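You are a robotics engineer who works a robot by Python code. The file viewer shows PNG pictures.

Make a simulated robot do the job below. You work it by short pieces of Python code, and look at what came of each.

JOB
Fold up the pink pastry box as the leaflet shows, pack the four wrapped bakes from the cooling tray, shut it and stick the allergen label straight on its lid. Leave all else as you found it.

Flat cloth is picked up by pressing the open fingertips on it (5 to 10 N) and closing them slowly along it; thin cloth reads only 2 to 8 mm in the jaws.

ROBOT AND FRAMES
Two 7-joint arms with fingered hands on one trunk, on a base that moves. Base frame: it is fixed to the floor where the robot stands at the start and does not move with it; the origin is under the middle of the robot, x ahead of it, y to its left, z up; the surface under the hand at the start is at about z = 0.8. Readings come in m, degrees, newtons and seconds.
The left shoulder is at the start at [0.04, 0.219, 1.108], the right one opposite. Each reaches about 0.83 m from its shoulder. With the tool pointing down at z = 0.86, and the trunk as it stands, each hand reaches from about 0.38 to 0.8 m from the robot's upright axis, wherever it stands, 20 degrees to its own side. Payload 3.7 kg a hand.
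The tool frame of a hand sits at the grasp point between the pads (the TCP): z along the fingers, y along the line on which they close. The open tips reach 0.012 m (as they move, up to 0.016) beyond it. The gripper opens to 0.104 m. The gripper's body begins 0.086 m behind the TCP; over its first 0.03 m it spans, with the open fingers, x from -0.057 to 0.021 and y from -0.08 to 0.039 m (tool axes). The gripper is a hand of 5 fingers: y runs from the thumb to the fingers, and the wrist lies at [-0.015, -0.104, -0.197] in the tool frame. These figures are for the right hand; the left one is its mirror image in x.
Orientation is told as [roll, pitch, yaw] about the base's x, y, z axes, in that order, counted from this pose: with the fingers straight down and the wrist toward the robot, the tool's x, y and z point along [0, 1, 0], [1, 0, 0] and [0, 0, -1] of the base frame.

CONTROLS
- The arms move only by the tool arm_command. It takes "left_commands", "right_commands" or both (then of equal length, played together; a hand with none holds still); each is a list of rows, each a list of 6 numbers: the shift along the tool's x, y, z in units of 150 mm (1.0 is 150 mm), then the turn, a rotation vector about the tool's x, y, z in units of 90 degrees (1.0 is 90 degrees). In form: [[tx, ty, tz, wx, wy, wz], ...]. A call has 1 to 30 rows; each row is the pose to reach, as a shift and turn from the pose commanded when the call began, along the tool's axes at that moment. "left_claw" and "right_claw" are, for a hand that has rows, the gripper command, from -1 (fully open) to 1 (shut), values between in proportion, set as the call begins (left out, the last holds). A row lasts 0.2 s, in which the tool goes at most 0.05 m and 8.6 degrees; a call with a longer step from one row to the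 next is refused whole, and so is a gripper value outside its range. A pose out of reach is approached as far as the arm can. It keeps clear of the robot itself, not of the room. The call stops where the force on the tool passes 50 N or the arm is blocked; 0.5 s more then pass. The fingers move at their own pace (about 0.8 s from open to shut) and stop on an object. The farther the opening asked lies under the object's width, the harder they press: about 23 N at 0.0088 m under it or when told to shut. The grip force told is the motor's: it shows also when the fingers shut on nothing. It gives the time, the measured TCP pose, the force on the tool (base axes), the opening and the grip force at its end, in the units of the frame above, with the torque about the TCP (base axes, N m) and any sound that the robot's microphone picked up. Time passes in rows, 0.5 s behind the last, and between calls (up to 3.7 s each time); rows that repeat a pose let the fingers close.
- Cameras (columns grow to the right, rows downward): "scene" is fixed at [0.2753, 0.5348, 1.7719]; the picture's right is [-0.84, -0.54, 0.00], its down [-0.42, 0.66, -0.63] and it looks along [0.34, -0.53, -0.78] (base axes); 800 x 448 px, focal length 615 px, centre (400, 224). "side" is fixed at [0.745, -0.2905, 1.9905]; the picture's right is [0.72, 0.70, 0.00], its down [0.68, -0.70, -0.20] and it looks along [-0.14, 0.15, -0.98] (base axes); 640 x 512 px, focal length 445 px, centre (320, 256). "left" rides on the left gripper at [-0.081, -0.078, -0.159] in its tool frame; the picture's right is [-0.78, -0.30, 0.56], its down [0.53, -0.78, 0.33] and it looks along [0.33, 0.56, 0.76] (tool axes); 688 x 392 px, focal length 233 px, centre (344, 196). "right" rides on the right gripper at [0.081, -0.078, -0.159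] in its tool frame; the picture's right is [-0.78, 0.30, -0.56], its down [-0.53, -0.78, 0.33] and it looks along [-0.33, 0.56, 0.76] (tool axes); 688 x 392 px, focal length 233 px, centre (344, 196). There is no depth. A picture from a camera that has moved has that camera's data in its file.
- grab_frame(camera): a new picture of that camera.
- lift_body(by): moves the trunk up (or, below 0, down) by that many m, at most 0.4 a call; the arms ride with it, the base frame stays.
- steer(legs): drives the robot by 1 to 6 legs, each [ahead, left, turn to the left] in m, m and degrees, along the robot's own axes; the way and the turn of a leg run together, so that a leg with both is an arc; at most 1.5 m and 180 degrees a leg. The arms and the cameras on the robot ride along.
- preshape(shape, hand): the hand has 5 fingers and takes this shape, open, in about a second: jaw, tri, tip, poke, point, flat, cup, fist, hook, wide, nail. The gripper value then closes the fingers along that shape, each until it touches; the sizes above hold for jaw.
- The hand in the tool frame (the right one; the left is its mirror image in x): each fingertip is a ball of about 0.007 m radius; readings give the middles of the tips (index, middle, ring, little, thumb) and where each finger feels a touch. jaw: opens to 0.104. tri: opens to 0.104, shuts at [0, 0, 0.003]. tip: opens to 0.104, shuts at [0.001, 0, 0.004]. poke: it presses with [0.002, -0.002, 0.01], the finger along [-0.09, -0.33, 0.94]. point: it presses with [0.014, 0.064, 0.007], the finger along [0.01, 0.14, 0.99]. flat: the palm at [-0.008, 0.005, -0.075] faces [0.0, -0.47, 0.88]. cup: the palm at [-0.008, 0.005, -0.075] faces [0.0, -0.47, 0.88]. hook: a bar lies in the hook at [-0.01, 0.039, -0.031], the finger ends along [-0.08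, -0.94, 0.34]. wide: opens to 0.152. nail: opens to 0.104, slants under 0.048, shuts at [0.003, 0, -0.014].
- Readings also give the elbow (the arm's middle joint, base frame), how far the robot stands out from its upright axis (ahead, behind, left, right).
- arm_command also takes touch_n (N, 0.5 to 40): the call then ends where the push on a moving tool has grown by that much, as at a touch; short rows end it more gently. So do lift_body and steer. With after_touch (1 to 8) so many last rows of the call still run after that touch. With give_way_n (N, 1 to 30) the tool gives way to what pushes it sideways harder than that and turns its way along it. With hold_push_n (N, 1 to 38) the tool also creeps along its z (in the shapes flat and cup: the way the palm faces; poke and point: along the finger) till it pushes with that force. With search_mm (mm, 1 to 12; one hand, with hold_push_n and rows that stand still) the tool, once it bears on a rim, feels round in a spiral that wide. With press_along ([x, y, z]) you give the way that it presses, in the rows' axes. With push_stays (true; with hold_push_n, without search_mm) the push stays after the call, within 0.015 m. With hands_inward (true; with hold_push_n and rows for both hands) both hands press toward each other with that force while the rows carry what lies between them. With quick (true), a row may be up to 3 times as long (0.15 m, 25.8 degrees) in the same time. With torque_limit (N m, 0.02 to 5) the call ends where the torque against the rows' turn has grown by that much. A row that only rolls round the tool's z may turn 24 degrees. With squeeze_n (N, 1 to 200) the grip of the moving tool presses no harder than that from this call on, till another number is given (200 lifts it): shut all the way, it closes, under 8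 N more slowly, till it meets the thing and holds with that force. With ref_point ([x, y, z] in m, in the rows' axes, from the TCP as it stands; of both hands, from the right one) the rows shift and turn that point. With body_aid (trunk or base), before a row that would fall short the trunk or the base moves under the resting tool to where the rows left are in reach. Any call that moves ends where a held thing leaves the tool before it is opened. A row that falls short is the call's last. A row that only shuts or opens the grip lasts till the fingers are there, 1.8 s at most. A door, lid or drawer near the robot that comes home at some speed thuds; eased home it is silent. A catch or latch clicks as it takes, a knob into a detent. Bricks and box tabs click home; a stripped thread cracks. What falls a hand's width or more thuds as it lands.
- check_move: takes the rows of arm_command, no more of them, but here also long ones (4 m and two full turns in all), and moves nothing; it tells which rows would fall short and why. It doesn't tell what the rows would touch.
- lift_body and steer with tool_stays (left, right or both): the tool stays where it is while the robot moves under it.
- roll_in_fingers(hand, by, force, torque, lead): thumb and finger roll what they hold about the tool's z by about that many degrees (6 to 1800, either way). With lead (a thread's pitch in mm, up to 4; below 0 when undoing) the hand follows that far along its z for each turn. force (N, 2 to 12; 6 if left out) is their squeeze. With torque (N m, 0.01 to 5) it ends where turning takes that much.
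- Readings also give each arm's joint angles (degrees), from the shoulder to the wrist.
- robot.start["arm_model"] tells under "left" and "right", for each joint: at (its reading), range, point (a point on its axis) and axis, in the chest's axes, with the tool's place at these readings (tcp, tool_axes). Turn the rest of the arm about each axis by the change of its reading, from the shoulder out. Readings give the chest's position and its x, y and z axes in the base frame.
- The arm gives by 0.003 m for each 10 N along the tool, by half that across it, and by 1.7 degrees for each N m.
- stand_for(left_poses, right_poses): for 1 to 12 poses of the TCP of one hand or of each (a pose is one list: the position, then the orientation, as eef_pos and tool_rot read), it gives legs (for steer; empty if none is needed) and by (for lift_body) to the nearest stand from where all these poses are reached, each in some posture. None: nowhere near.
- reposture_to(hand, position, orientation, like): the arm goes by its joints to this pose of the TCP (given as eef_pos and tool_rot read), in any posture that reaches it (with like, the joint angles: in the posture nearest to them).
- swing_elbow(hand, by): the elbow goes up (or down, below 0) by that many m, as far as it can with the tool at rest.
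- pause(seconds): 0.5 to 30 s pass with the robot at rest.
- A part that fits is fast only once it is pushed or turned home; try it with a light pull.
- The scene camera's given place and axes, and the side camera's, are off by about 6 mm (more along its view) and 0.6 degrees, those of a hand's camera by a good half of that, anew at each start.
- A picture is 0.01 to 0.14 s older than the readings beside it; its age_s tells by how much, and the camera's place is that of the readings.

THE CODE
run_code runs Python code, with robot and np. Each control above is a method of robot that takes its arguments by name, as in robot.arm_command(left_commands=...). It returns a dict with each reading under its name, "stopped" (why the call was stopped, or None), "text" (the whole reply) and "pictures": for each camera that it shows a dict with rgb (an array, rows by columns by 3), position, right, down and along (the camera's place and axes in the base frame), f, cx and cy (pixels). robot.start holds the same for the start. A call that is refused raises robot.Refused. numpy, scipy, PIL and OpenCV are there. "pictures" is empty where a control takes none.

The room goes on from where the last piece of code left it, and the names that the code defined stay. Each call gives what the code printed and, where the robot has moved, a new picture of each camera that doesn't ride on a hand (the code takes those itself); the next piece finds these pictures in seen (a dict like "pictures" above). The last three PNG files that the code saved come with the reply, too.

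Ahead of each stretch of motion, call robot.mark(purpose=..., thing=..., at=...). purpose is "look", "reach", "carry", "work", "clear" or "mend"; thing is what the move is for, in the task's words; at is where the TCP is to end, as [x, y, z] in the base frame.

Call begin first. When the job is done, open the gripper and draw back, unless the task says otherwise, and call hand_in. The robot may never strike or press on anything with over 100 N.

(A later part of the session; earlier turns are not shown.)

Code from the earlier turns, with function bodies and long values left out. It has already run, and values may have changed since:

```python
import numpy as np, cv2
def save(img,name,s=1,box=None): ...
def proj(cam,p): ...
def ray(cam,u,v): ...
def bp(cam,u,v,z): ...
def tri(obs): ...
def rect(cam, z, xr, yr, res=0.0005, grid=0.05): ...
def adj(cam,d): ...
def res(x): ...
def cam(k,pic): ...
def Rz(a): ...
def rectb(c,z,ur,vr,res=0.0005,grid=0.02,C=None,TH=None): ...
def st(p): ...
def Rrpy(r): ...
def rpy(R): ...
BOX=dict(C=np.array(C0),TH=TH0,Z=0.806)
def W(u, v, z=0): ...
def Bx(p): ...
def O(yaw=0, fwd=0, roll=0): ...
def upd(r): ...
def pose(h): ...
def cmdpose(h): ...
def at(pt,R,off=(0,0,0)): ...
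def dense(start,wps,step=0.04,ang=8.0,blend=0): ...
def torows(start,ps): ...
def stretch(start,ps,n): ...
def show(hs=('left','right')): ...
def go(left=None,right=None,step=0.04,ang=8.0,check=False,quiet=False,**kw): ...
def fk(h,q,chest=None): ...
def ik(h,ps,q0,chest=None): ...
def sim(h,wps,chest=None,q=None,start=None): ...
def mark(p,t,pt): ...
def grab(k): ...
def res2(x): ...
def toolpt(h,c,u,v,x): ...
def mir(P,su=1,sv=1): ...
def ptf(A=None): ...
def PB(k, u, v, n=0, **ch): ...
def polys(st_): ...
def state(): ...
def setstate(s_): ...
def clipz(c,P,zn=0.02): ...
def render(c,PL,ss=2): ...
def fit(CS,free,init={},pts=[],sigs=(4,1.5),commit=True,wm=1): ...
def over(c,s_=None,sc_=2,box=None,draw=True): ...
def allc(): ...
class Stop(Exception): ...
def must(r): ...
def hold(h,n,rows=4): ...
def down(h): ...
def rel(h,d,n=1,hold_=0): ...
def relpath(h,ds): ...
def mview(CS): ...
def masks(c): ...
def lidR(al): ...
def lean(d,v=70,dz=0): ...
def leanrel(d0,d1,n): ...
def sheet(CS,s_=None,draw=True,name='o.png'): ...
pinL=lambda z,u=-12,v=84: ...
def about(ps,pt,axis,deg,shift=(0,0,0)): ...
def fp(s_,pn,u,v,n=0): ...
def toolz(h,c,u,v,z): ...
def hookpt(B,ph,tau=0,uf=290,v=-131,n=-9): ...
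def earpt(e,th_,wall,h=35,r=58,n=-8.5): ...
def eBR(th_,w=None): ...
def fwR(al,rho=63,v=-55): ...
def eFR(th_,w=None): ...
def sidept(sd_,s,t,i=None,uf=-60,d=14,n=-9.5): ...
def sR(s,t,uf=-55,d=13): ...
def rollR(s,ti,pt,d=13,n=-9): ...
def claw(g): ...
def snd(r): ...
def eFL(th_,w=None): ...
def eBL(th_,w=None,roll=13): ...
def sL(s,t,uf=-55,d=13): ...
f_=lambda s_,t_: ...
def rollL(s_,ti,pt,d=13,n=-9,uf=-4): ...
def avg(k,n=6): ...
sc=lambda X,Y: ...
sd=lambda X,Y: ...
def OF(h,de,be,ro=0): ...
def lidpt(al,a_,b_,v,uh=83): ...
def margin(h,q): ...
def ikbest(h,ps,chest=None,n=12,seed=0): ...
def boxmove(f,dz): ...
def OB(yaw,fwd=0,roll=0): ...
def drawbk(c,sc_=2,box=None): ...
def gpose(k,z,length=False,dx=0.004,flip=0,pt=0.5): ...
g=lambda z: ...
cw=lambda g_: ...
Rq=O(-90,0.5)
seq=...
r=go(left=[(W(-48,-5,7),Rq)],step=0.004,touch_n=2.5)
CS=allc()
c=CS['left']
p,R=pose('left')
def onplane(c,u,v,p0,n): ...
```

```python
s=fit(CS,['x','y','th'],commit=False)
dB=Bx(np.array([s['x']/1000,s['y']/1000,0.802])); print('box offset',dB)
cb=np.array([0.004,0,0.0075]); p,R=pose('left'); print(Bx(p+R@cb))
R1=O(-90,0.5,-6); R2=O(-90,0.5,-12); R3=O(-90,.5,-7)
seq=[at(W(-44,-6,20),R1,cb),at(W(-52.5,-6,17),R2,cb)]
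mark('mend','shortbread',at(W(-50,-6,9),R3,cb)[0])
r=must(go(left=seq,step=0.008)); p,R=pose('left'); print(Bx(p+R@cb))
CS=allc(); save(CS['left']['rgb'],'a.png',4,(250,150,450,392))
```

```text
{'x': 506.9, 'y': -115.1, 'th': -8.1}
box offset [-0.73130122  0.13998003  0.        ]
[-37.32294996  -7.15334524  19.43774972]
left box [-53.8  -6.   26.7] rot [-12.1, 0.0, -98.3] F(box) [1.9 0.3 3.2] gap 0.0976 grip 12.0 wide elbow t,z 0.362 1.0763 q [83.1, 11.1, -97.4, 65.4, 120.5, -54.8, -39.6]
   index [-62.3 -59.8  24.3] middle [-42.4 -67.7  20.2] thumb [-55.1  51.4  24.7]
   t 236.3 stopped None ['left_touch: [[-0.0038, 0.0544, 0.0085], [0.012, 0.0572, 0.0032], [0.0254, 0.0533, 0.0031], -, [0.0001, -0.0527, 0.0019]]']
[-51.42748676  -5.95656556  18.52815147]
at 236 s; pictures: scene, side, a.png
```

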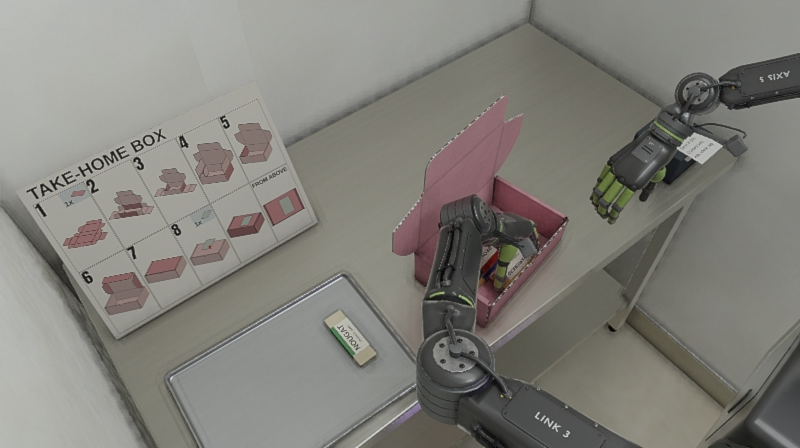

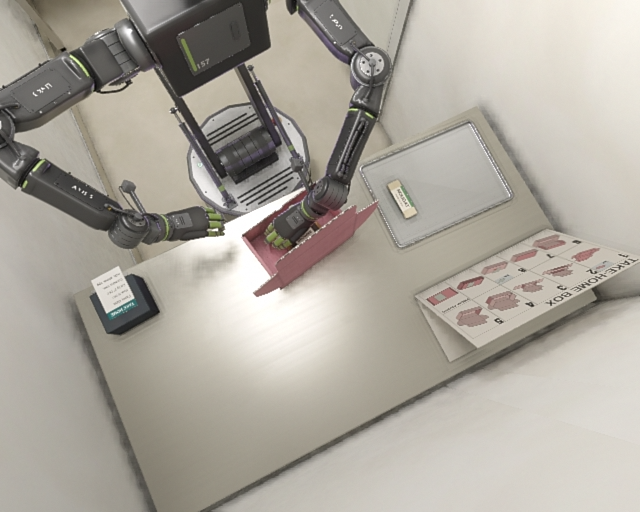

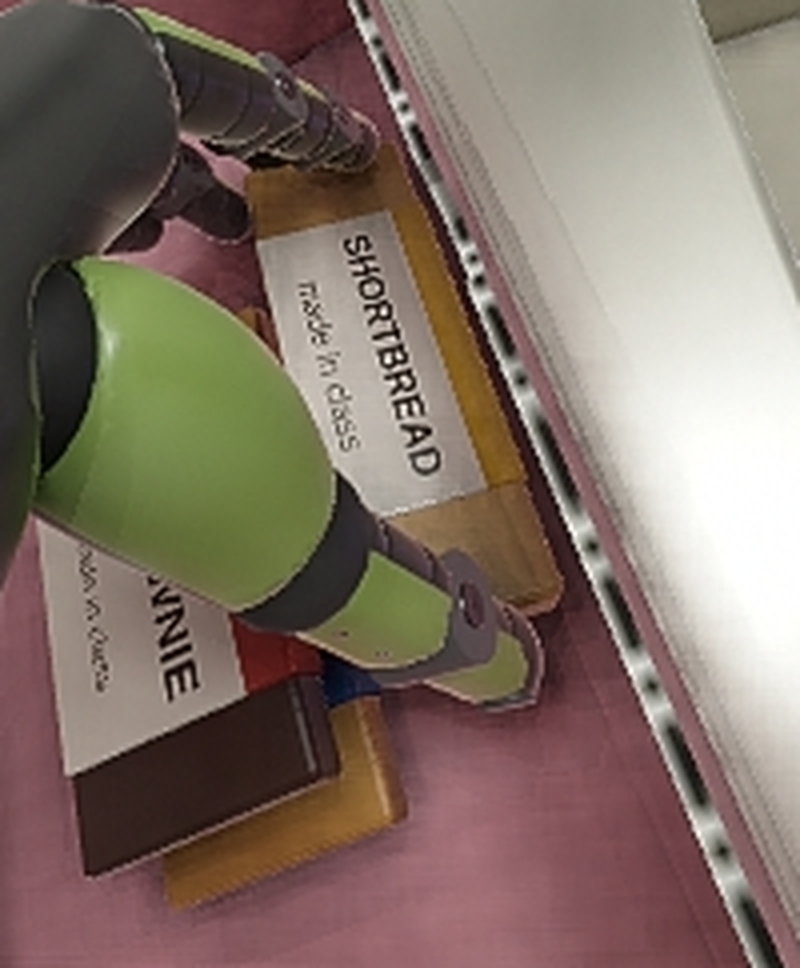

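```python
c=CS['left']; p,R=pose('left')
Q={}
for nm,(X,Y,y) in dict(farback=(248,177,.055),farfront=(393,145,.055)).items():
    q=onplane(c,250+(X+.5)/4-.5,150+(Y+.5)/4-.5,p+R@[0,y,0],R[:,1]); Q[nm]=Bx(q); print(nm,np.round(Bx(q),1),np.round(R.T@(q-p)*1000,1))
d=Q['farback']-Q['farfront']; print('tilt',np.degrees(np.arctan2(d[2],d[0])),np.linalg.norm(d))
for nm,(X,Y,z) in dict(brownie_near_front=(308,780,22.5),brittle_near_front=(388,825,12.5),brittle_far_front=(252,310,12.5),floor_edge=(600,670,2.4),floor_edge2=(720,930,2.4),sb_near_front_bottom=(555,612,2.4)).items():
    print(nm,np.round(Bx(bp(c,250+(X+.5)/4-.5,150+(Y+.5)/4-.5,0.802+z/1000)),1))
```

```text
farback [-37.1 -61.   28.2] [16.  55.  -4.9]
farfront [-69.9 -60.9  12.6] [-12.8  55.   17.1]
tilt 25.36903982927845 36.28018605106257
brownie_near_front [-15.6  59.8  22.5]
brittle_near_front [-23.8  70.   12.5]
brittle_far_front [-23.  -36.9  12.5]
floor_edge [-67.6  59.1   2.4]
floor_edge2 [-70.1  98.8   2.4]
sb_near_front_bottom [-63.7  47.4   2.4]
at 236 s; pictures: none, as the robot has not moved
```

```python
p,R=cmdpose('left'); b=Bx(pose('left')[0])
r=go(left=[(W(b[0],b[1],b[2]-8.5),R)],step=0.004,touch_n=7)
CS=allc(); save(CS['left']['rgb'],'a.png',4,(250,150,450,392))
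```

```text
left box [-53.4  -7.5  25.9] rot [-12.1, -0.6, -98.0] F(box) [1.4 0.4 4.1] gap 0.0996 grip 12.2 wide elbow t,z 0.364 1.0712 q [82.5, 11.1, -96.8, 65.0, 120.4, -54.8, -40.0]
   index [-61.2 -60.5  22.5] middle [-43.5 -69.7  19.5] thumb [-53.4  51.   23. ]
   t 237.5 stopped stopped in row 2 (left hand): the force on the tool changed by as much as was asked; the commanded pose now lies on the row's line, as far along as the tool got ['left_touch: [[-0.0043, 0.0535, 0.008], [0.0114, 0.0569, 0.0023], [0.0236, 0.0555, 0.0047], -, [0.0024, -0.053, 0.0021]]']
at 237 s; pictures: scene, side, a.png
```

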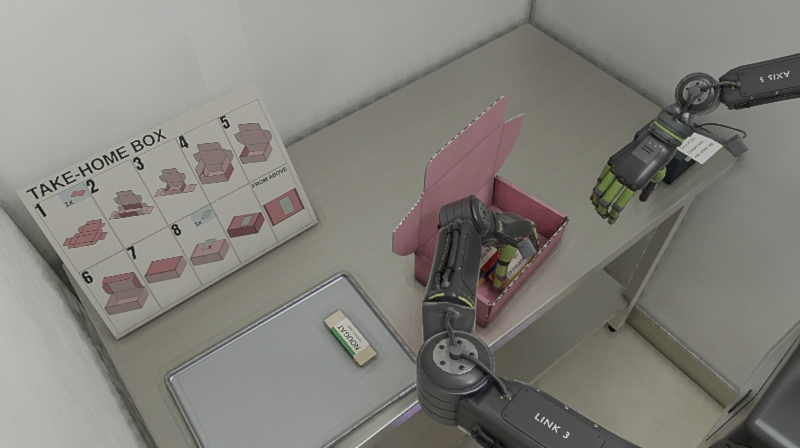

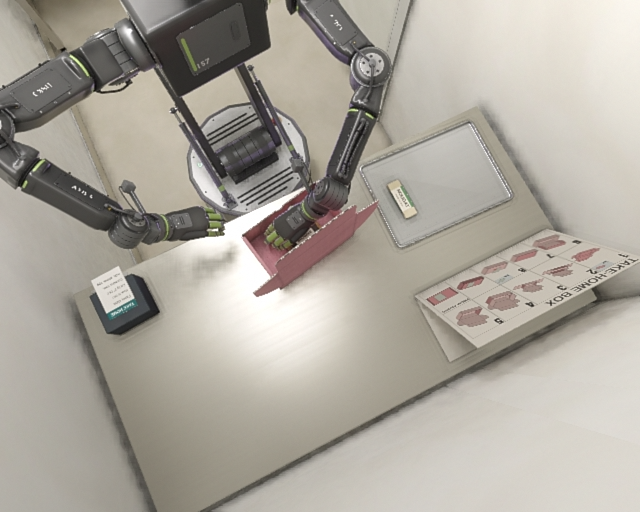

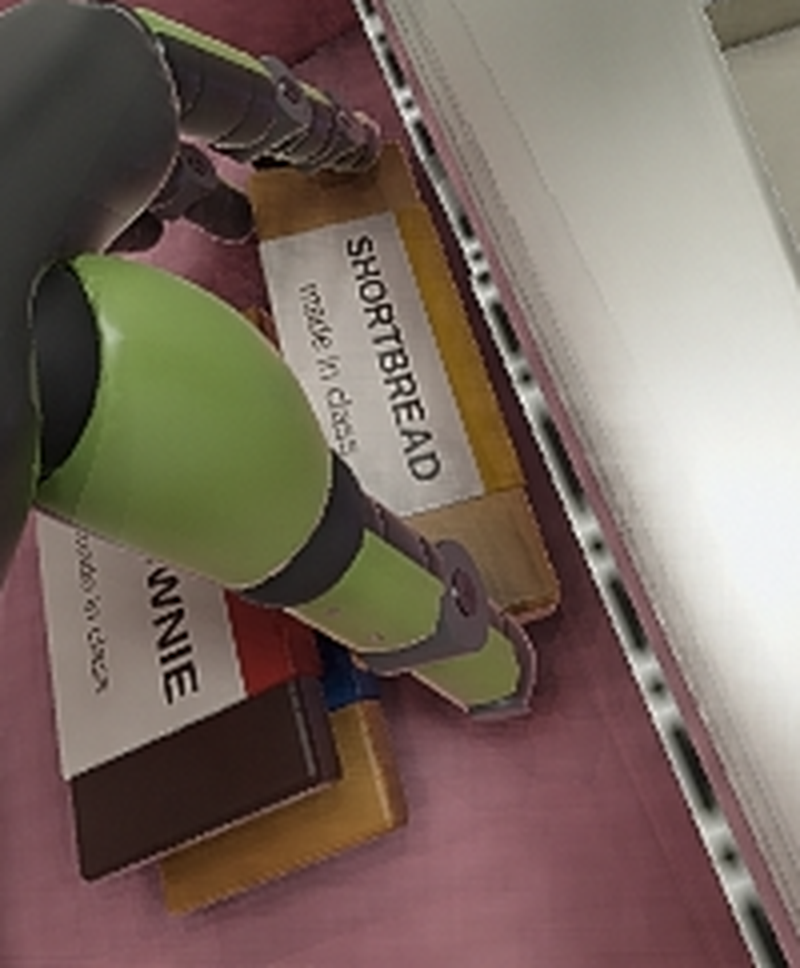

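```python
p,R=pose('left'); b=Bx(p)
r=must(go(left=[(W(b[0]-3.5,b[1],b[2]+0.3),R)],step=0.004))
mark('clear','shortbread',W(-45,20,112))
p,R=pose('left'); b=Bx(p)
seq=[(W(b[0],b[1],b[2]),R),(W(b[0]+0.5,b[1],b[2]+1),R),(W(b[0]+3,b[1],b[2]+10),R),(W(-47,-5,70),O(-90,.5,-6)),(W(-42,10,112),O(-88,.5,-1))]
r=must(go(left=seq,left_claw=cw(126),step=0.045)); print(snd(r))
CS=allc(); sheet(CS,None,False)
```

```text
left box [-56.7  -7.6  26.4] rot [-12.5, 0.1, -98.3] F(box) [ 0.9 -0.2  3.1] gap 0.0994 grip 11.9 wide elbow t,z 0.366 1.0738 q [82.9, 11.2, -97.1, 66.0, 120.1, -55.1, -38.9]
   index [-64.7 -60.5  22.5] middle [-45.7 -69.9  19.8] thumb [-57.4  51.7  24.8]
   t 238.0 stopped None ['left_touch: [[-0.0044, 0.0532, 0.0086], [0.0115, 0.0568, 0.0036], [0.0252, 0.0546, 0.004], -, [0.0006, -0.0524, 0.0024]]']
left box [-44.7  11.1 113.9] rot [-0.9, 0.2, -96.4] F(box) [0.6 0.6 0.1] gap 0.1256 grip 0.1 wide elbow t,z 0.402 1.1438 q [94.7, 18.1, -98.0, 80.8, 112.5, -50.7, -27.7]
   index [-49.6 -57.9 117.8] middle [-30.  -59.7 115.9] thumb [-47.   81.6 118.4]
   t 240.2 stopped None []
[]
at 240 s; pictures: scene, side, o.png
```

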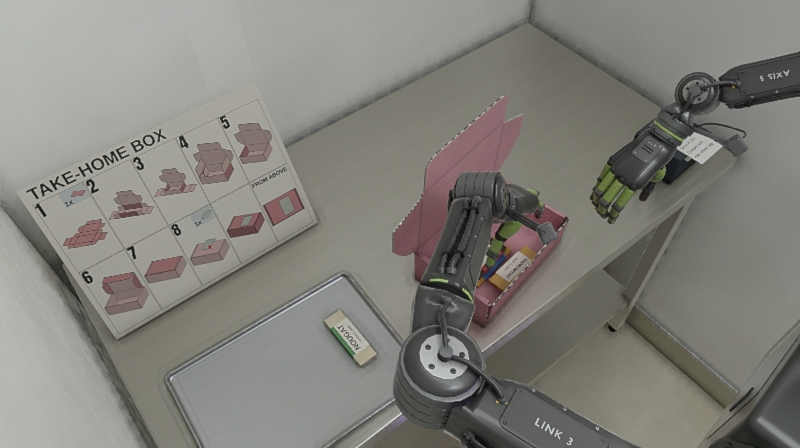

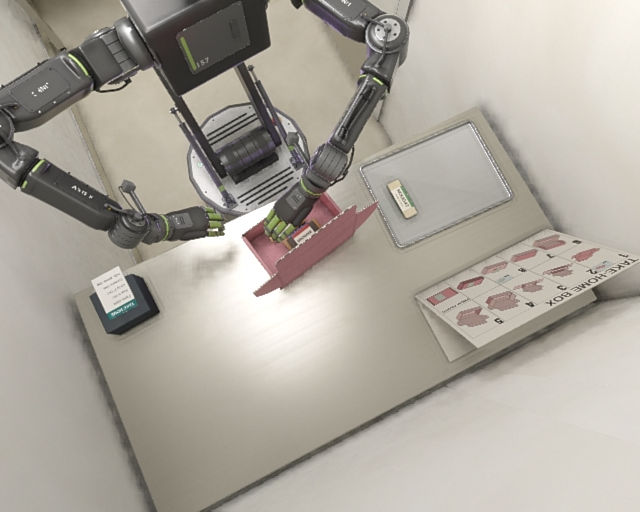

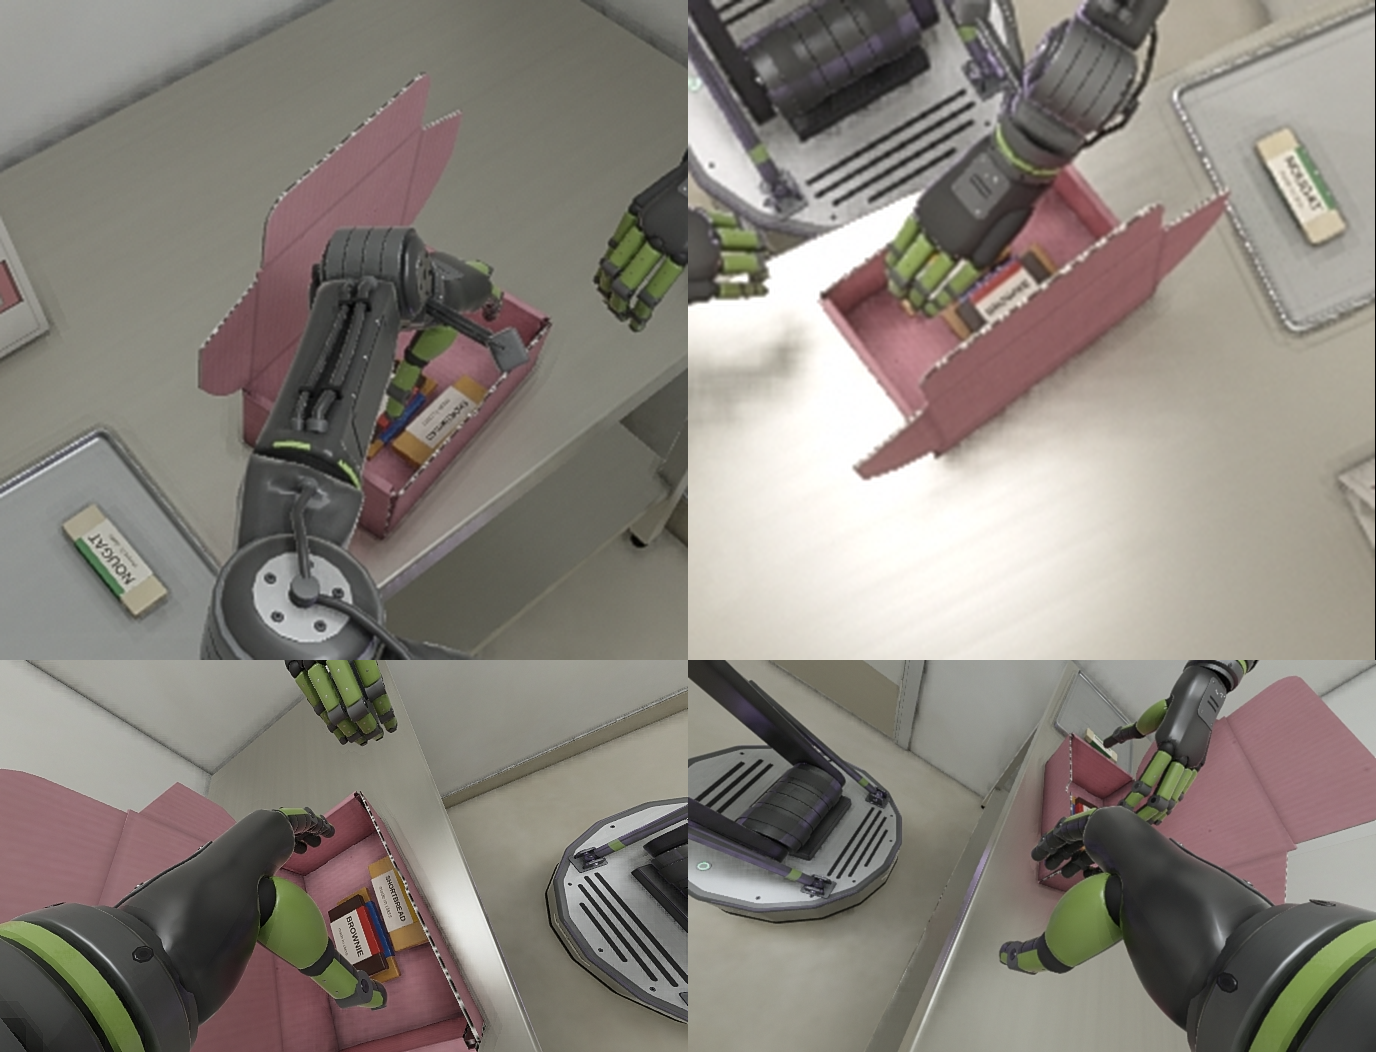

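```python
g=lambda z: gpose('NOUGAT',z,True,0.002,pt=2.0)
print(np.round(Bx(g(0.813)[0])))
seq=[(W(-30,120,116),O(-68,.5)),(W(20,230,108),O(-38,1)),(W(90,282,80),O(-16,2)),g(0.846),g(0.826),g(0.817),g(0.8132)]
sim('left',seq[::2])
mark('reach','nougat',g(0.813)[0])
r=must(go(left=seq,step=0.046,ang=8.5))
save(drawbk(grab('left')),'a.png')
```

```text
[ 81. 295.  11.]
left [ 100.   37. -105.   98.  101.  -43.   -6.] err 0.0 elbow [0.38 0.38 1.16] t 0.49
left [ 100.   45. -113.   88.   70.  -43.   45.] err 0.0 elbow [0.36 0.43 1.15] t 0.52
left [  93.   46. -113.   90.   58.  -42.   58.] err 0.0 elbow [0.36 0.43 1.12] t 0.53
left [  92.   46. -113.   89.   56.  -41.   59.] err 0.0 elbow [0.36 0.43 1.12] t 0.53
left box [ 81.  295.9   9.7] rot [-0.1, -1.8, -19.1] F(box) [-0.7  0.8 -1. ] gap 0.1256 grip 0.0 wide elbow t,z 0.524 1.1252 q [93.5, 45.2, -116.7, 89.0, 56.7, -38.8, 60.1]
   index [147.1 275.9  15.9] middle [152.8 293.6  14.6] thumb [ 11.6 309.2  11.8]
   t 243.9 stopped None []
at 244 s; pictures: scene, side, a.png
```

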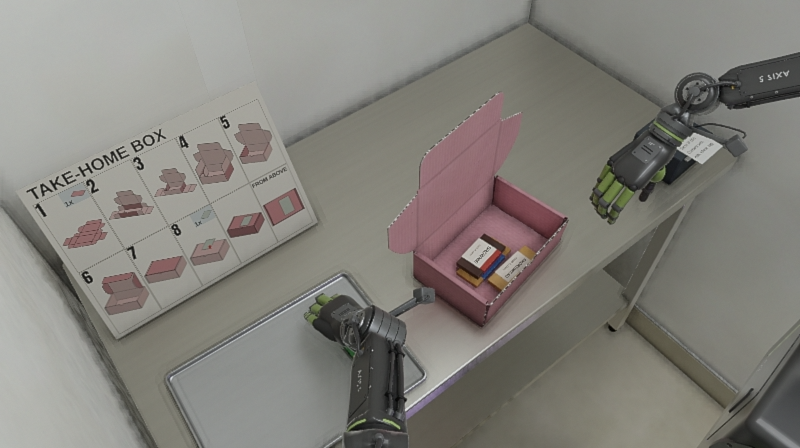

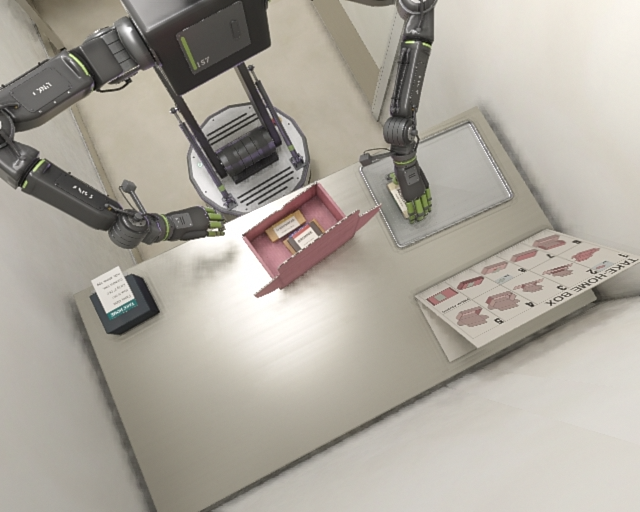

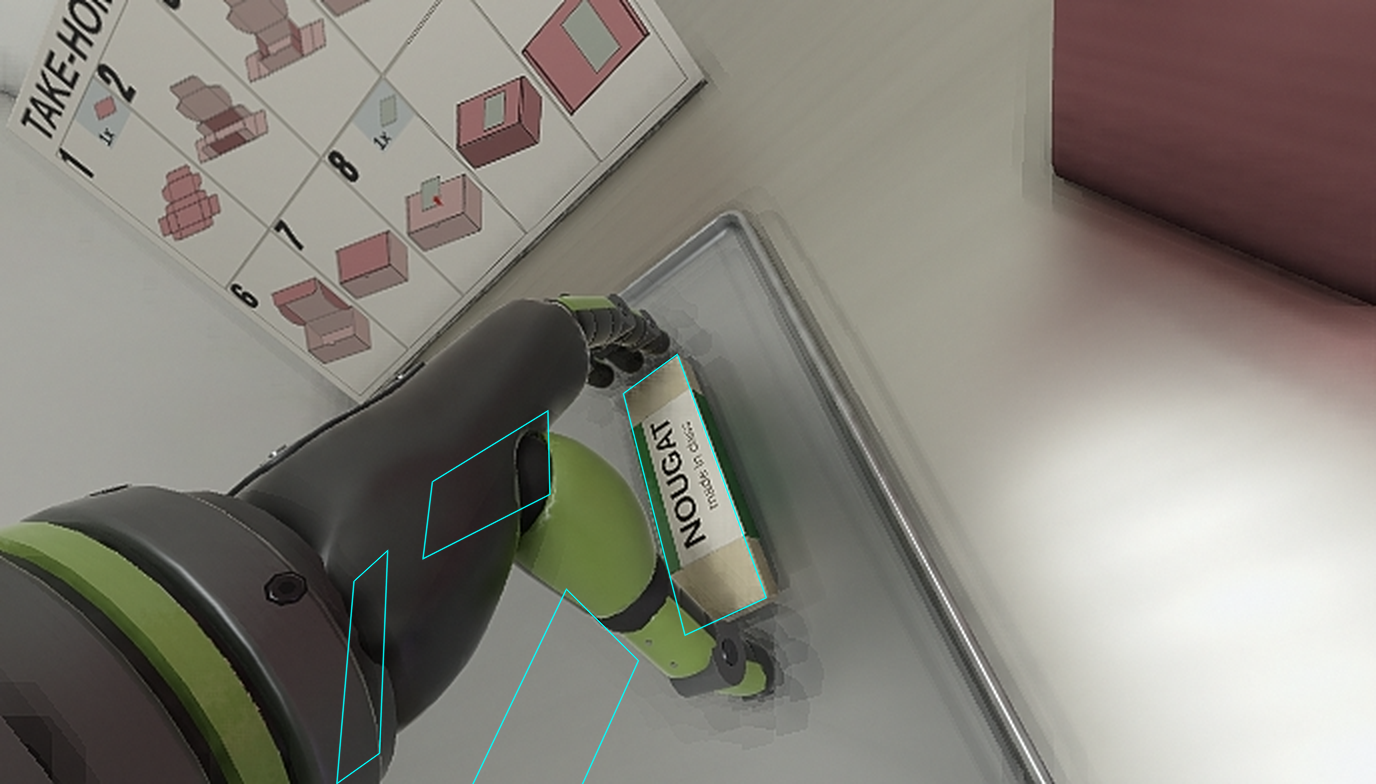

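```python
r=upd(robot.arm_command(left_commands=rel('left',(0,0,1.5),1,3),left_claw=1,squeeze_n=12)); show(['left']); print(r['left_eef_pos'],r['left_fingertips'])
SC,SD=avg('scene'),avg('side'); CS=allc(); CS['scene'],CS['side']=SC,SD
s=fit(CS,['x','y','th','lid','wL','wR']); sheet(CS,s,True)
save(drawbk(CS['left']),'a.png')
save(SD['rgb'],'b.png',8,(235,175,385,300))
```

```text
left box [ 81.9 294.9  12. ] rot [-0.1, -1.8, -19.1] F(box) [-1.6  0.3  2.9] gap 0.105 grip 11.7 wide elbow t,z 0.523 1.1251 q [93.7, 45.0, -116.7, 88.8, 57.1, -38.9, 59.7]
   index [140.  277.8  12.2] middle [141.1 295.1   9.9] thumb [ 18.  306.8  10.2]
   t 245.2 stopped None ['left_touch: [[-0.0057, 0.0536, -0.0015], [0.0105, 0.0554, 0.0061], -, -, [0.0003, -0.0564, -0.0051]]']
[0.6311, 0.1647, 0.814] [[-0.0059, 0.0602, 0.0017], [0.0113, 0.058, 0.0039], [0.0272, 0.0536, -0.0003], [0.0431, 0.053, -0.017], [-0.0003, -0.0651, -0.0002]]
{'x': 508.4, 'y': -113.8, 'th': -9.5, 'lid': 3.6, 'wL': 0.5, 'wR': -0.9}
at 245 s; pictures: scene, side, o.png, a.png, b.png
```

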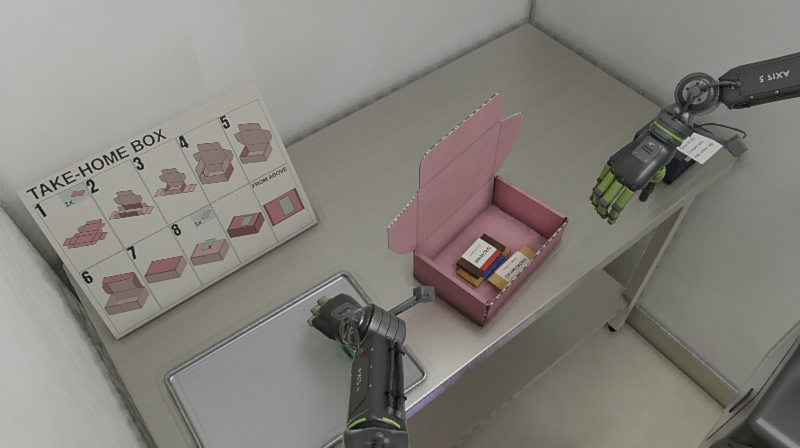

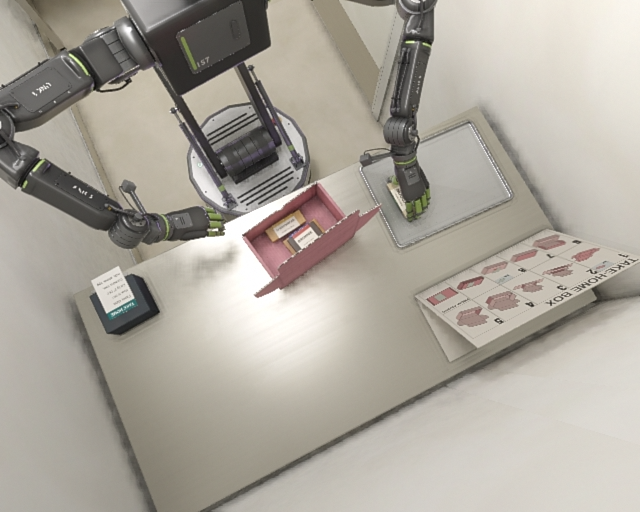

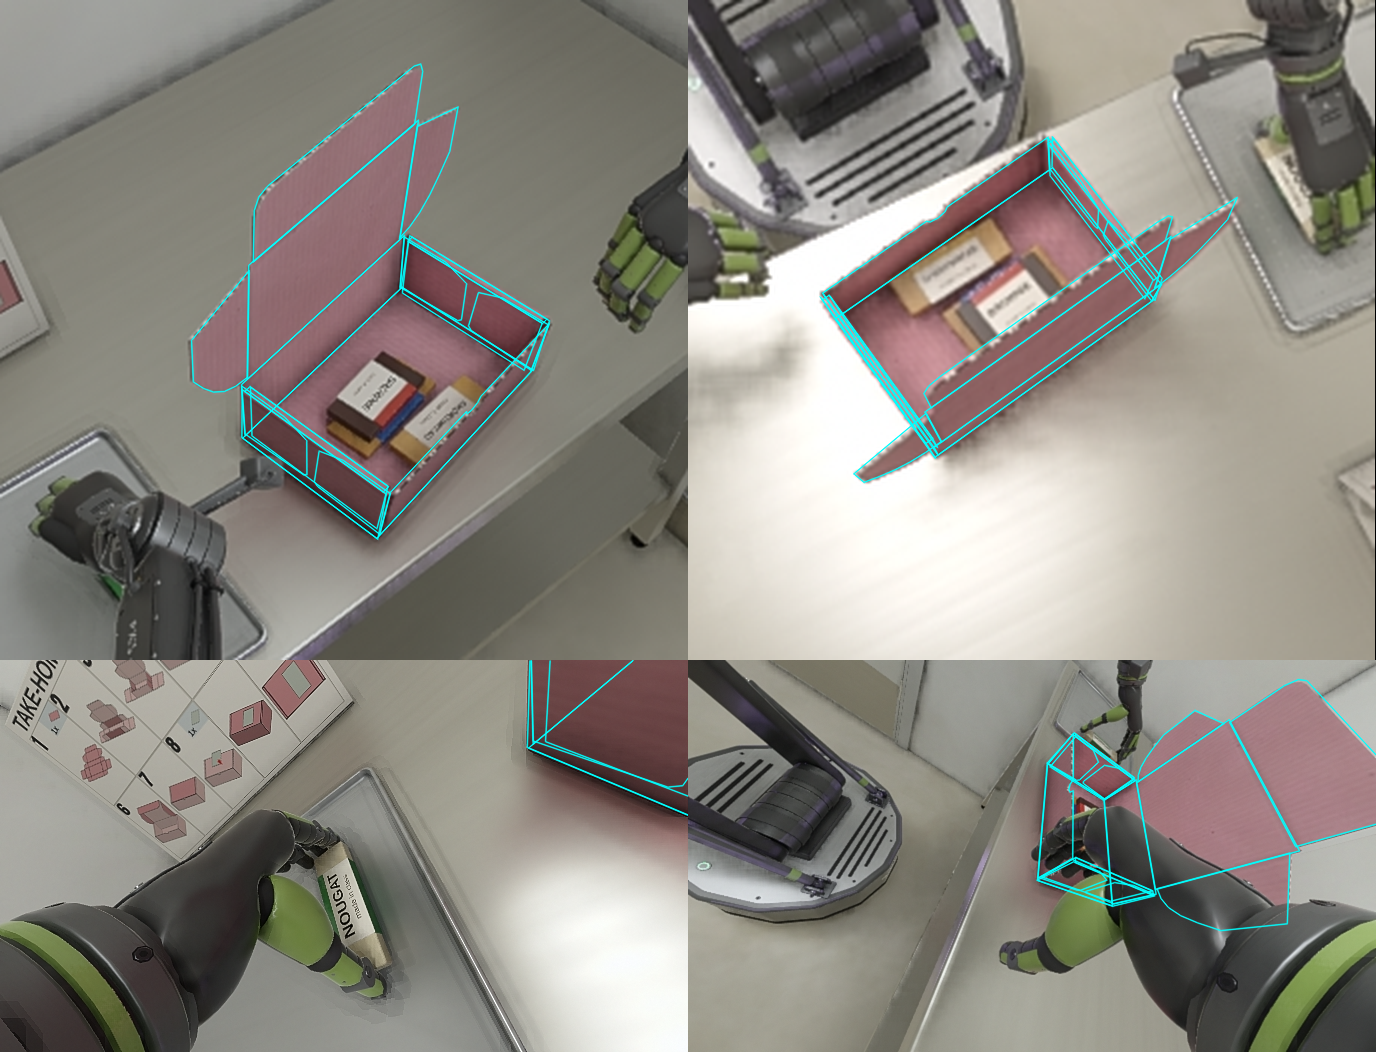

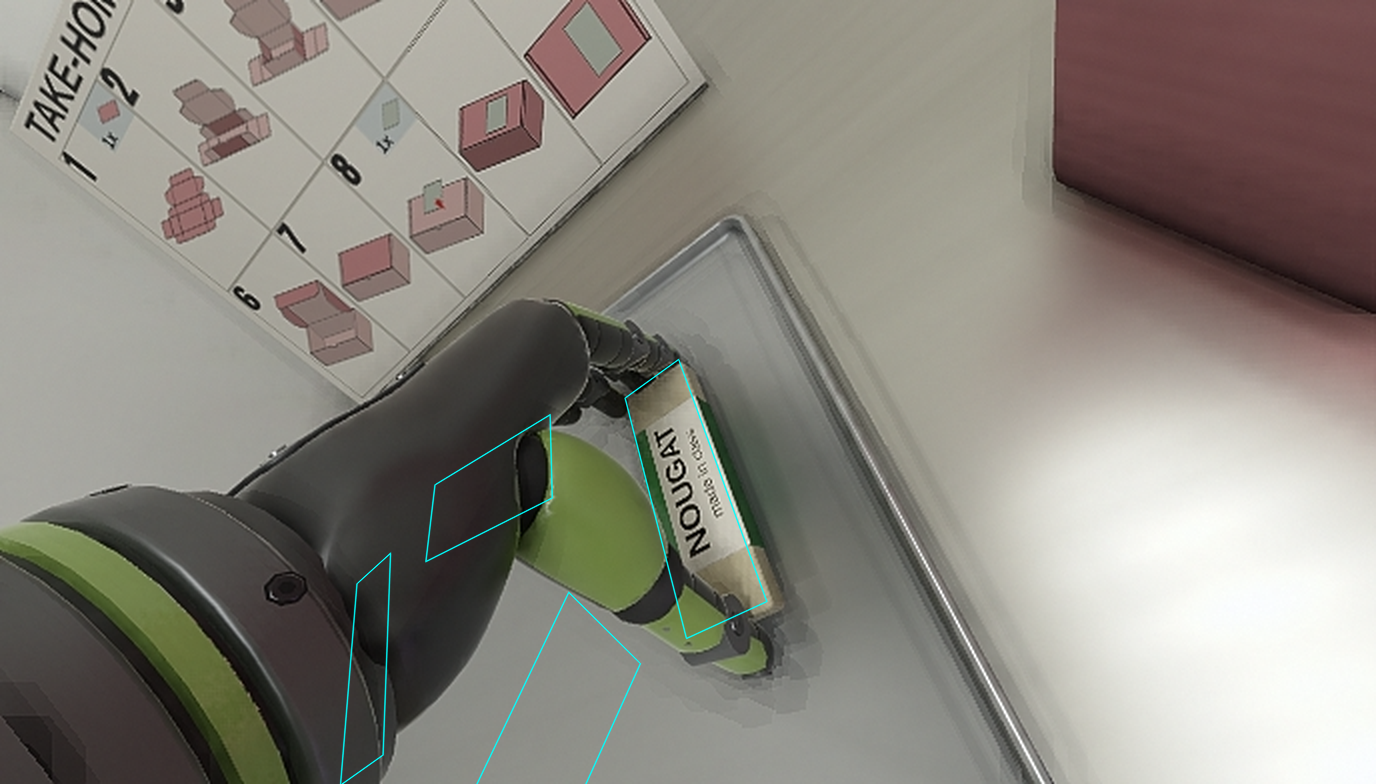

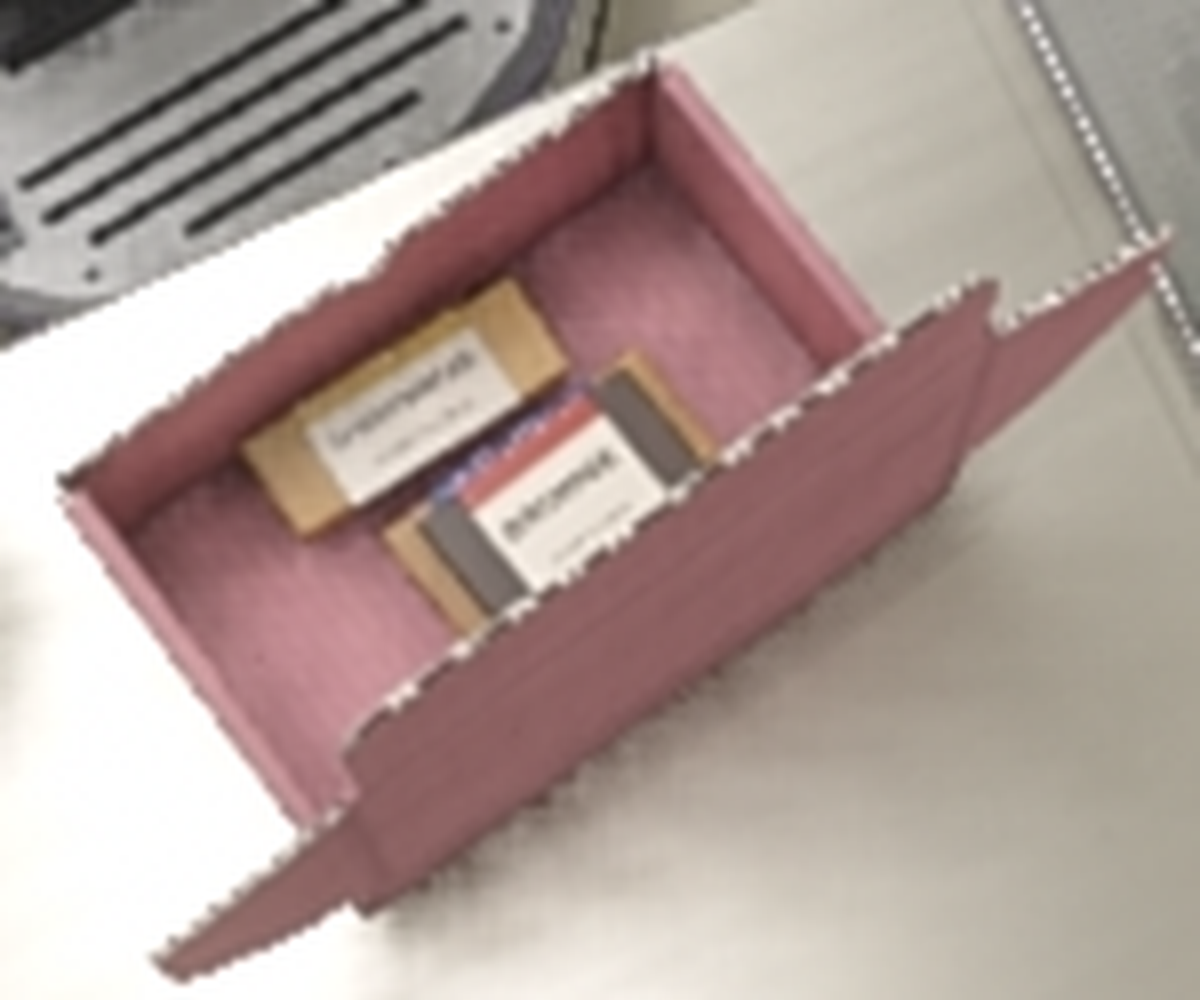

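```python
f8=lambda X,Y,z: np.round(Bx(bp(SD,235+(X+.5)/8-.5,175+(Y+.5)/8-.5,z)),1)
print('shortbread',[f8(X,Y,0.818) for X,Y in((242,442),(510,277),(572,365),(305,537))])
print('brittle front',[f8(X,Y,0.815) for X,Y in((385,530),(632,350))],'brownie front',[f8(X,Y,0.825) for X,Y in((425,520),(620,372))])
print('front wall base',[f8(X,Y,0.804) for X,Y in((125,530),(650,160))],'top',[f8(X,Y,0.881) for X,Y in((68,478),(650,58))])
```

```text
shortbread [array([-75.1, -62.9,  16. ]), array([-68.9,  45.1,  16. ]), array([-30.8,  43.8,  16. ]), array([-35.2, -64.7,  16. ])]
brittle front [array([-21.9, -41.2,  13. ]), array([-23.7,  64.1,  13. ])] brownie front [array([-14.3, -29.1,  23. ]), array([-17.4,  54.5,  23. ])]
front wall base [array([ -77.2, -112.3,    2. ]), array([-78.6, 111.9,   2. ])] top [array([ -80.1, -118.8,   79. ]), array([-85.1, 116.8,  79. ])]
at 245 s; pictures: none, as the robot has not moved
```

```python
p,R=cmdpose('left'); Rq=O(-91.5,2.0,-2)
mark('carry','nougat',W(-51,10,25))
r=must(go(left=[(p+[0,0,0.008],R),(p+[-0.004,0,0.024],R)],step=0.02,quiet=True)); print(r['left_touch'])
assert r['left_finger_gap']>0.1 and r['left_touch'][4] is not None
seq=[(W(55,298,65),O(-14,2)),(W(10,290,100),O(-26,2)),(W(-35,215,116),O(-55,2)),(W(-46,100,116),O(-82,2)),(W(-50,25,108),O(-90,2,-1)),(W(-51,11,72),Rq),(W(-51,10,46),Rq),(W(-51,10,34),Rq)]
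r=must(go(left=seq,step=0.042,ang=8.5)); print(snd(r))
r=go(left=[(W(-51,10,20),Rq)],step=0.004,touch_n=2.5); print(r['left_eef_pos'])
CS=allc(); save(CS['left']['rgb'],'a.png',4,(250,150,450,392))
```

```text
[[-0.0056, 0.055, -0.0006], [0.0112, 0.0543, 0.0038], None, None, [0.0003, -0.0551, -0.004]]
left box [-46.8   9.7  32.8] rot [-1.7, -2.0, -100.7] F(box) [ 0.7 -0.3 -0.7] gap 0.105 grip 11.7 wide elbow t,z 0.399 1.0975 q [85.8, 17.5, -101.0, 76.6, 115.2, -45.1, -40.8]
   index [-54.3 -50.2  33.1] middle [-37.  -49.5  30.3] thumb [-44.2  73.2  30.1]
   t 250.3 stopped None ['left_touch: [[-0.0059, 0.0543, -0.0003], [0.0117, 0.0544, 0.0036], -, -, [0.0, -0.0554, -0.0036]]']
[]
left box [-50.1   9.5  26. ] rot [-1.8, -1.7, -101.2] F(box) [-0.3 -0.1  0.2] gap 0.1051 grip 12.3 wide elbow t,z 0.396 1.0925 q [84.8, 17.3, -100.9, 76.5, 114.6, -45.0, -41.2]
   index [-58.  -48.3  24.7] middle [-40.8 -48.8  23.5] thumb [-48.1  73.7  23.8]
   t 251.8 stopped stopped in row 4 (left hand): the force on the tool changed by as much as was asked; the commanded pose now lies on the row's line, as far along as the tool got ['left_touch: [[-0.0053, 0.0531, -0.0014], [0.0111, 0.0533, 0.0044], -, -, [0.0002, -0.0569, -0.0044]]']
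[0.4606, -0.0962, 0.828]
at 252 s; pictures: scene, side, a.png
```

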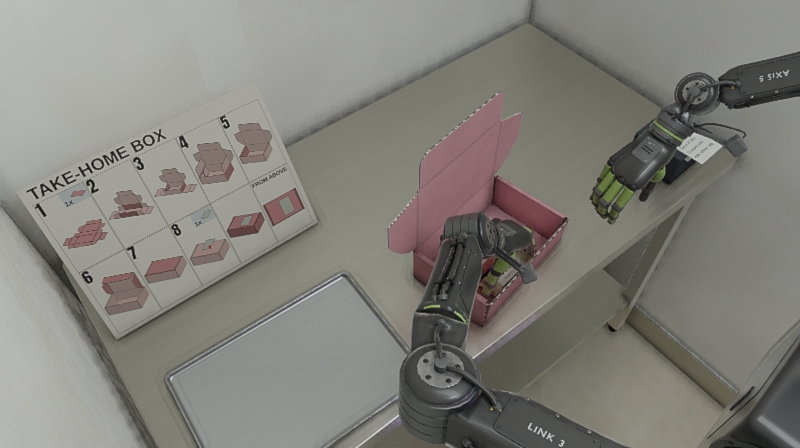

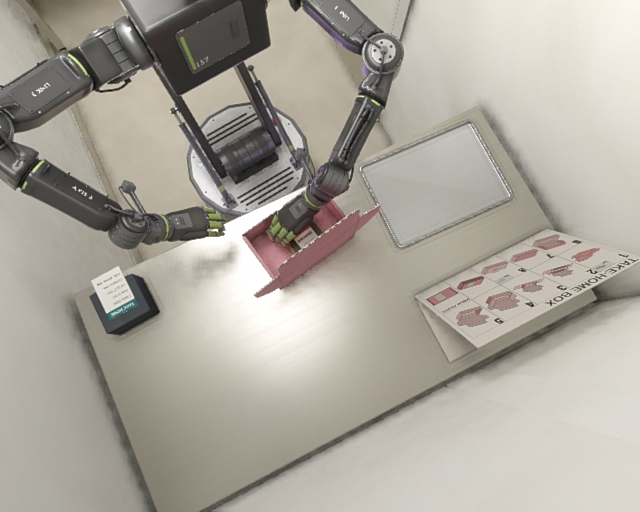

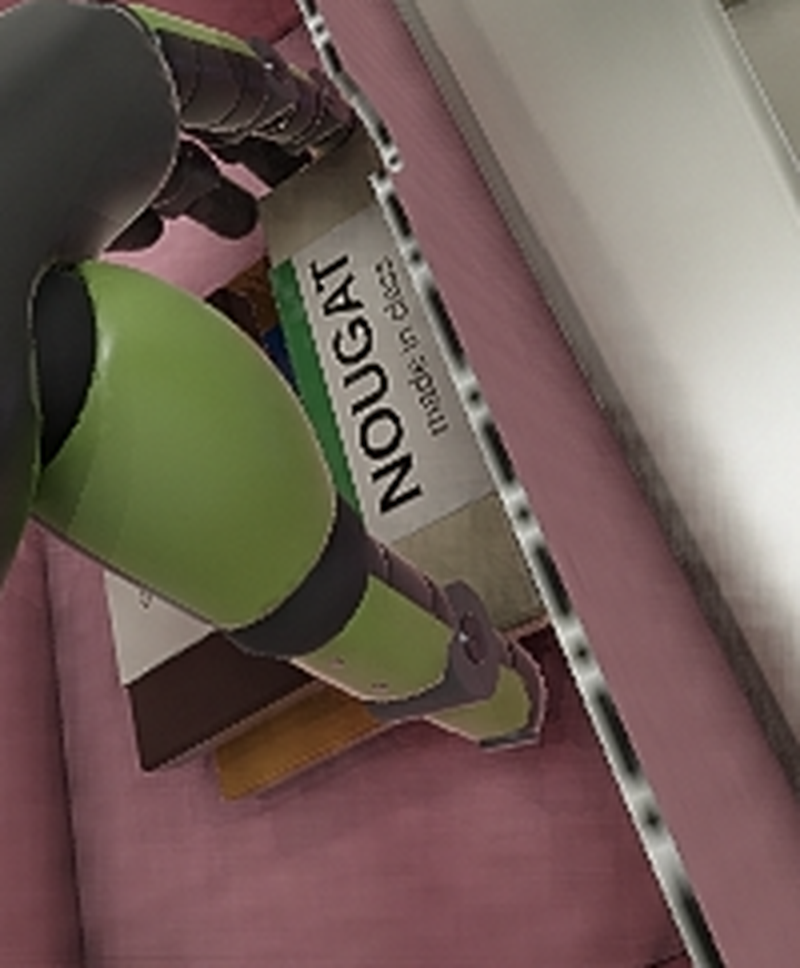

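```python
r=must(upd(robot.arm_command(left_commands=rel('left',(-1,0.5,0),1,0),left_claw=cw(119)))); show(['left'])
mark('mend','shortbread',pose('left')[0]+Rz(BOX['TH'])@[0.009,0,-0.003])
r=upd(robot.arm_command(left_commands=rel('left',(0,0,-7),2),touch_n=2.5)); show(['left'])
tc=r.get('left_touch')
if r['stopped'] and tc and (tc[1] is not None or tc[0] is not None):
    r=upd(robot.arm_command(left_commands=rel('left',(9,0,0),3),hold_push_n=3.5)); show(['left'])
CS=allc(); save(CS['left']['rgb'],'a.png',4,(250,150,450,392))
```

```text
left box [-51.5  10.8  25.1] rot [-2.2, -2.2, -101.2] F(box) [ 0.3  0.6 -0.9] gap 0.1113 grip 0.0 wide elbow t,z 0.401 1.0898 q [84.5, 17.5, -100.6, 76.5, 114.9, -45.2, -41.6]
   index [-59.9 -50.5  27.2] middle [-42.4 -49.4  23.8] thumb [-49.4  76.4  25.1]
   t 252.4 stopped None []
left box [-51.9  10.6  20.3] rot [-2.3, -2.3, -101.2] F(box) [0.2 1.2 0.5] gap 0.1187 grip 0.2 wide elbow t,z 0.396 1.0846 q [83.7, 17.4, -100.5, 76.1, 114.7, -44.9, -42.1]
   index [-60.2 -55.9  24.7] middle [-42.9 -56.6  22.4] thumb [-49.4  78.1  21.3]
   t 253.7 stopped stopped in row 2 (left hand): the force on the tool changed by as much as was asked; the commanded pose now lies on the row's line, as far along as the tool got ['left_touch: [-, [0.015, 0.07, 0.0074], -, -, -]']
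left box [-41.8  10.4  19.1] rot [-2.0, -2.5, -101.4] F(box) [-0.6 -0.1  2.7] gap 0.1192 grip 0.0 wide elbow t,z 0.392 1.083 q [82.9, 16.6, -99.4, 73.2, 115.5, -46.2, -44.3]
   index [-50.4 -56.1  23.7] middle [-33.4 -56.7  22.9] thumb [-39.1  77.8  19.8]
   t 254.8 stopped None ['left_touch: [-, [0.0102, 0.0698, 0.0067], -, -, -]']
at 255 s; pictures: scene, side, a.png
```

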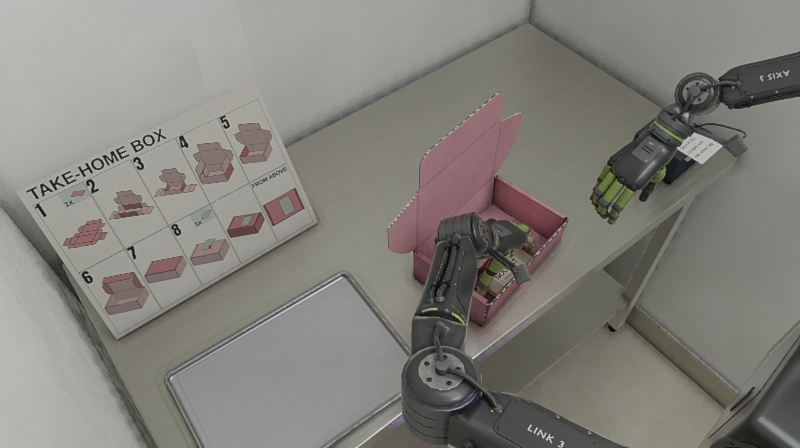

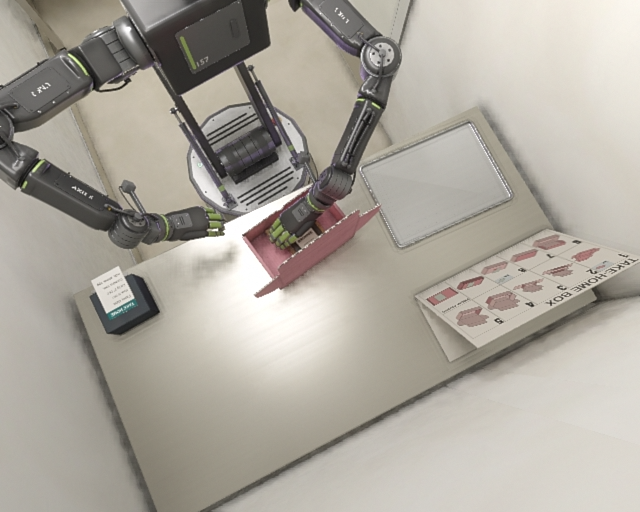

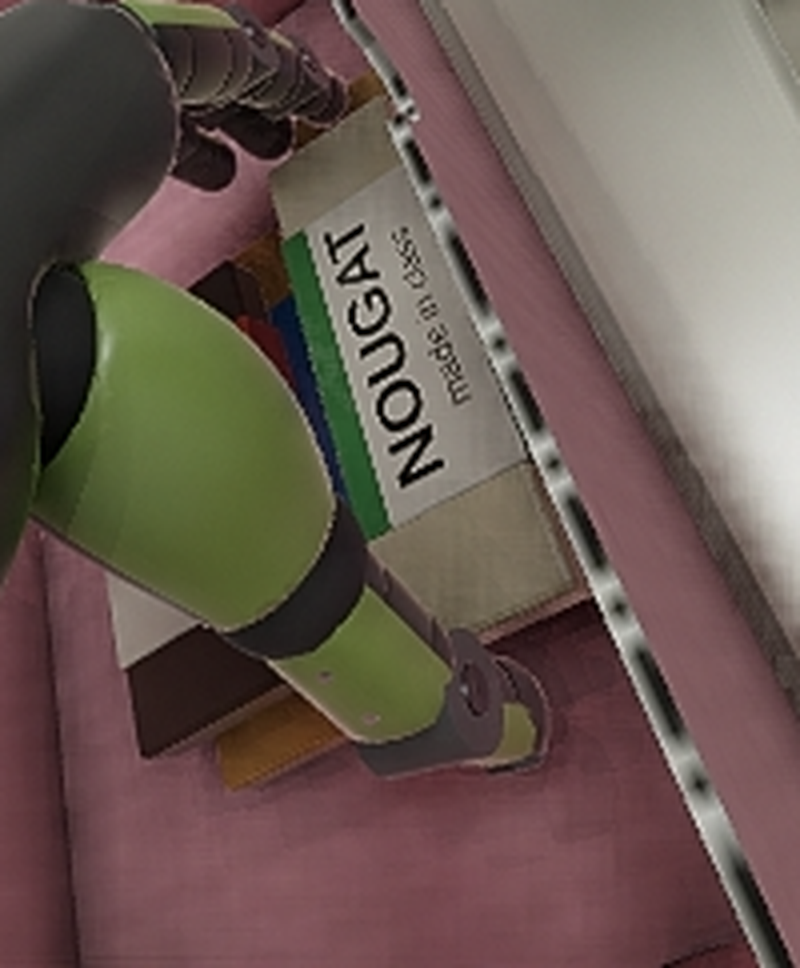

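```python
c=CS['left']; f4=lambda X,Y,z: np.round(Bx(bp(c,250+(X+.5)/4-.5,150+(Y+.5)/4-.5,0.802+z/1000)),1)
print('nougat far-back',f4(272,172,28),'far-front',f4(385,95,28),'near-front',f4(575,590,28),'green near back',f4(370,538,28),'green far back',f4(285,238,28))
print('brittle front',f4(280,240,13),f4(345,500,13))
save(CS['side']['rgb'],'b.png',8,(235,175,385,300)); save(c['rgb'],'a.png',10,(290,140,380,220))
```

```text
nougat far-back [-36.  -40.4  28. ] far-front [-68.5 -39.3  28. ] near-front [-64.7  67.3  28. ] green near back [-33.1  45.1  28. ] green far back [-34.2 -22.1  28. ]
brittle front [-24.5 -34.6  13. ] [-21.7  30.6  13. ]
at 255 s; pictures: b.png, a.png
```

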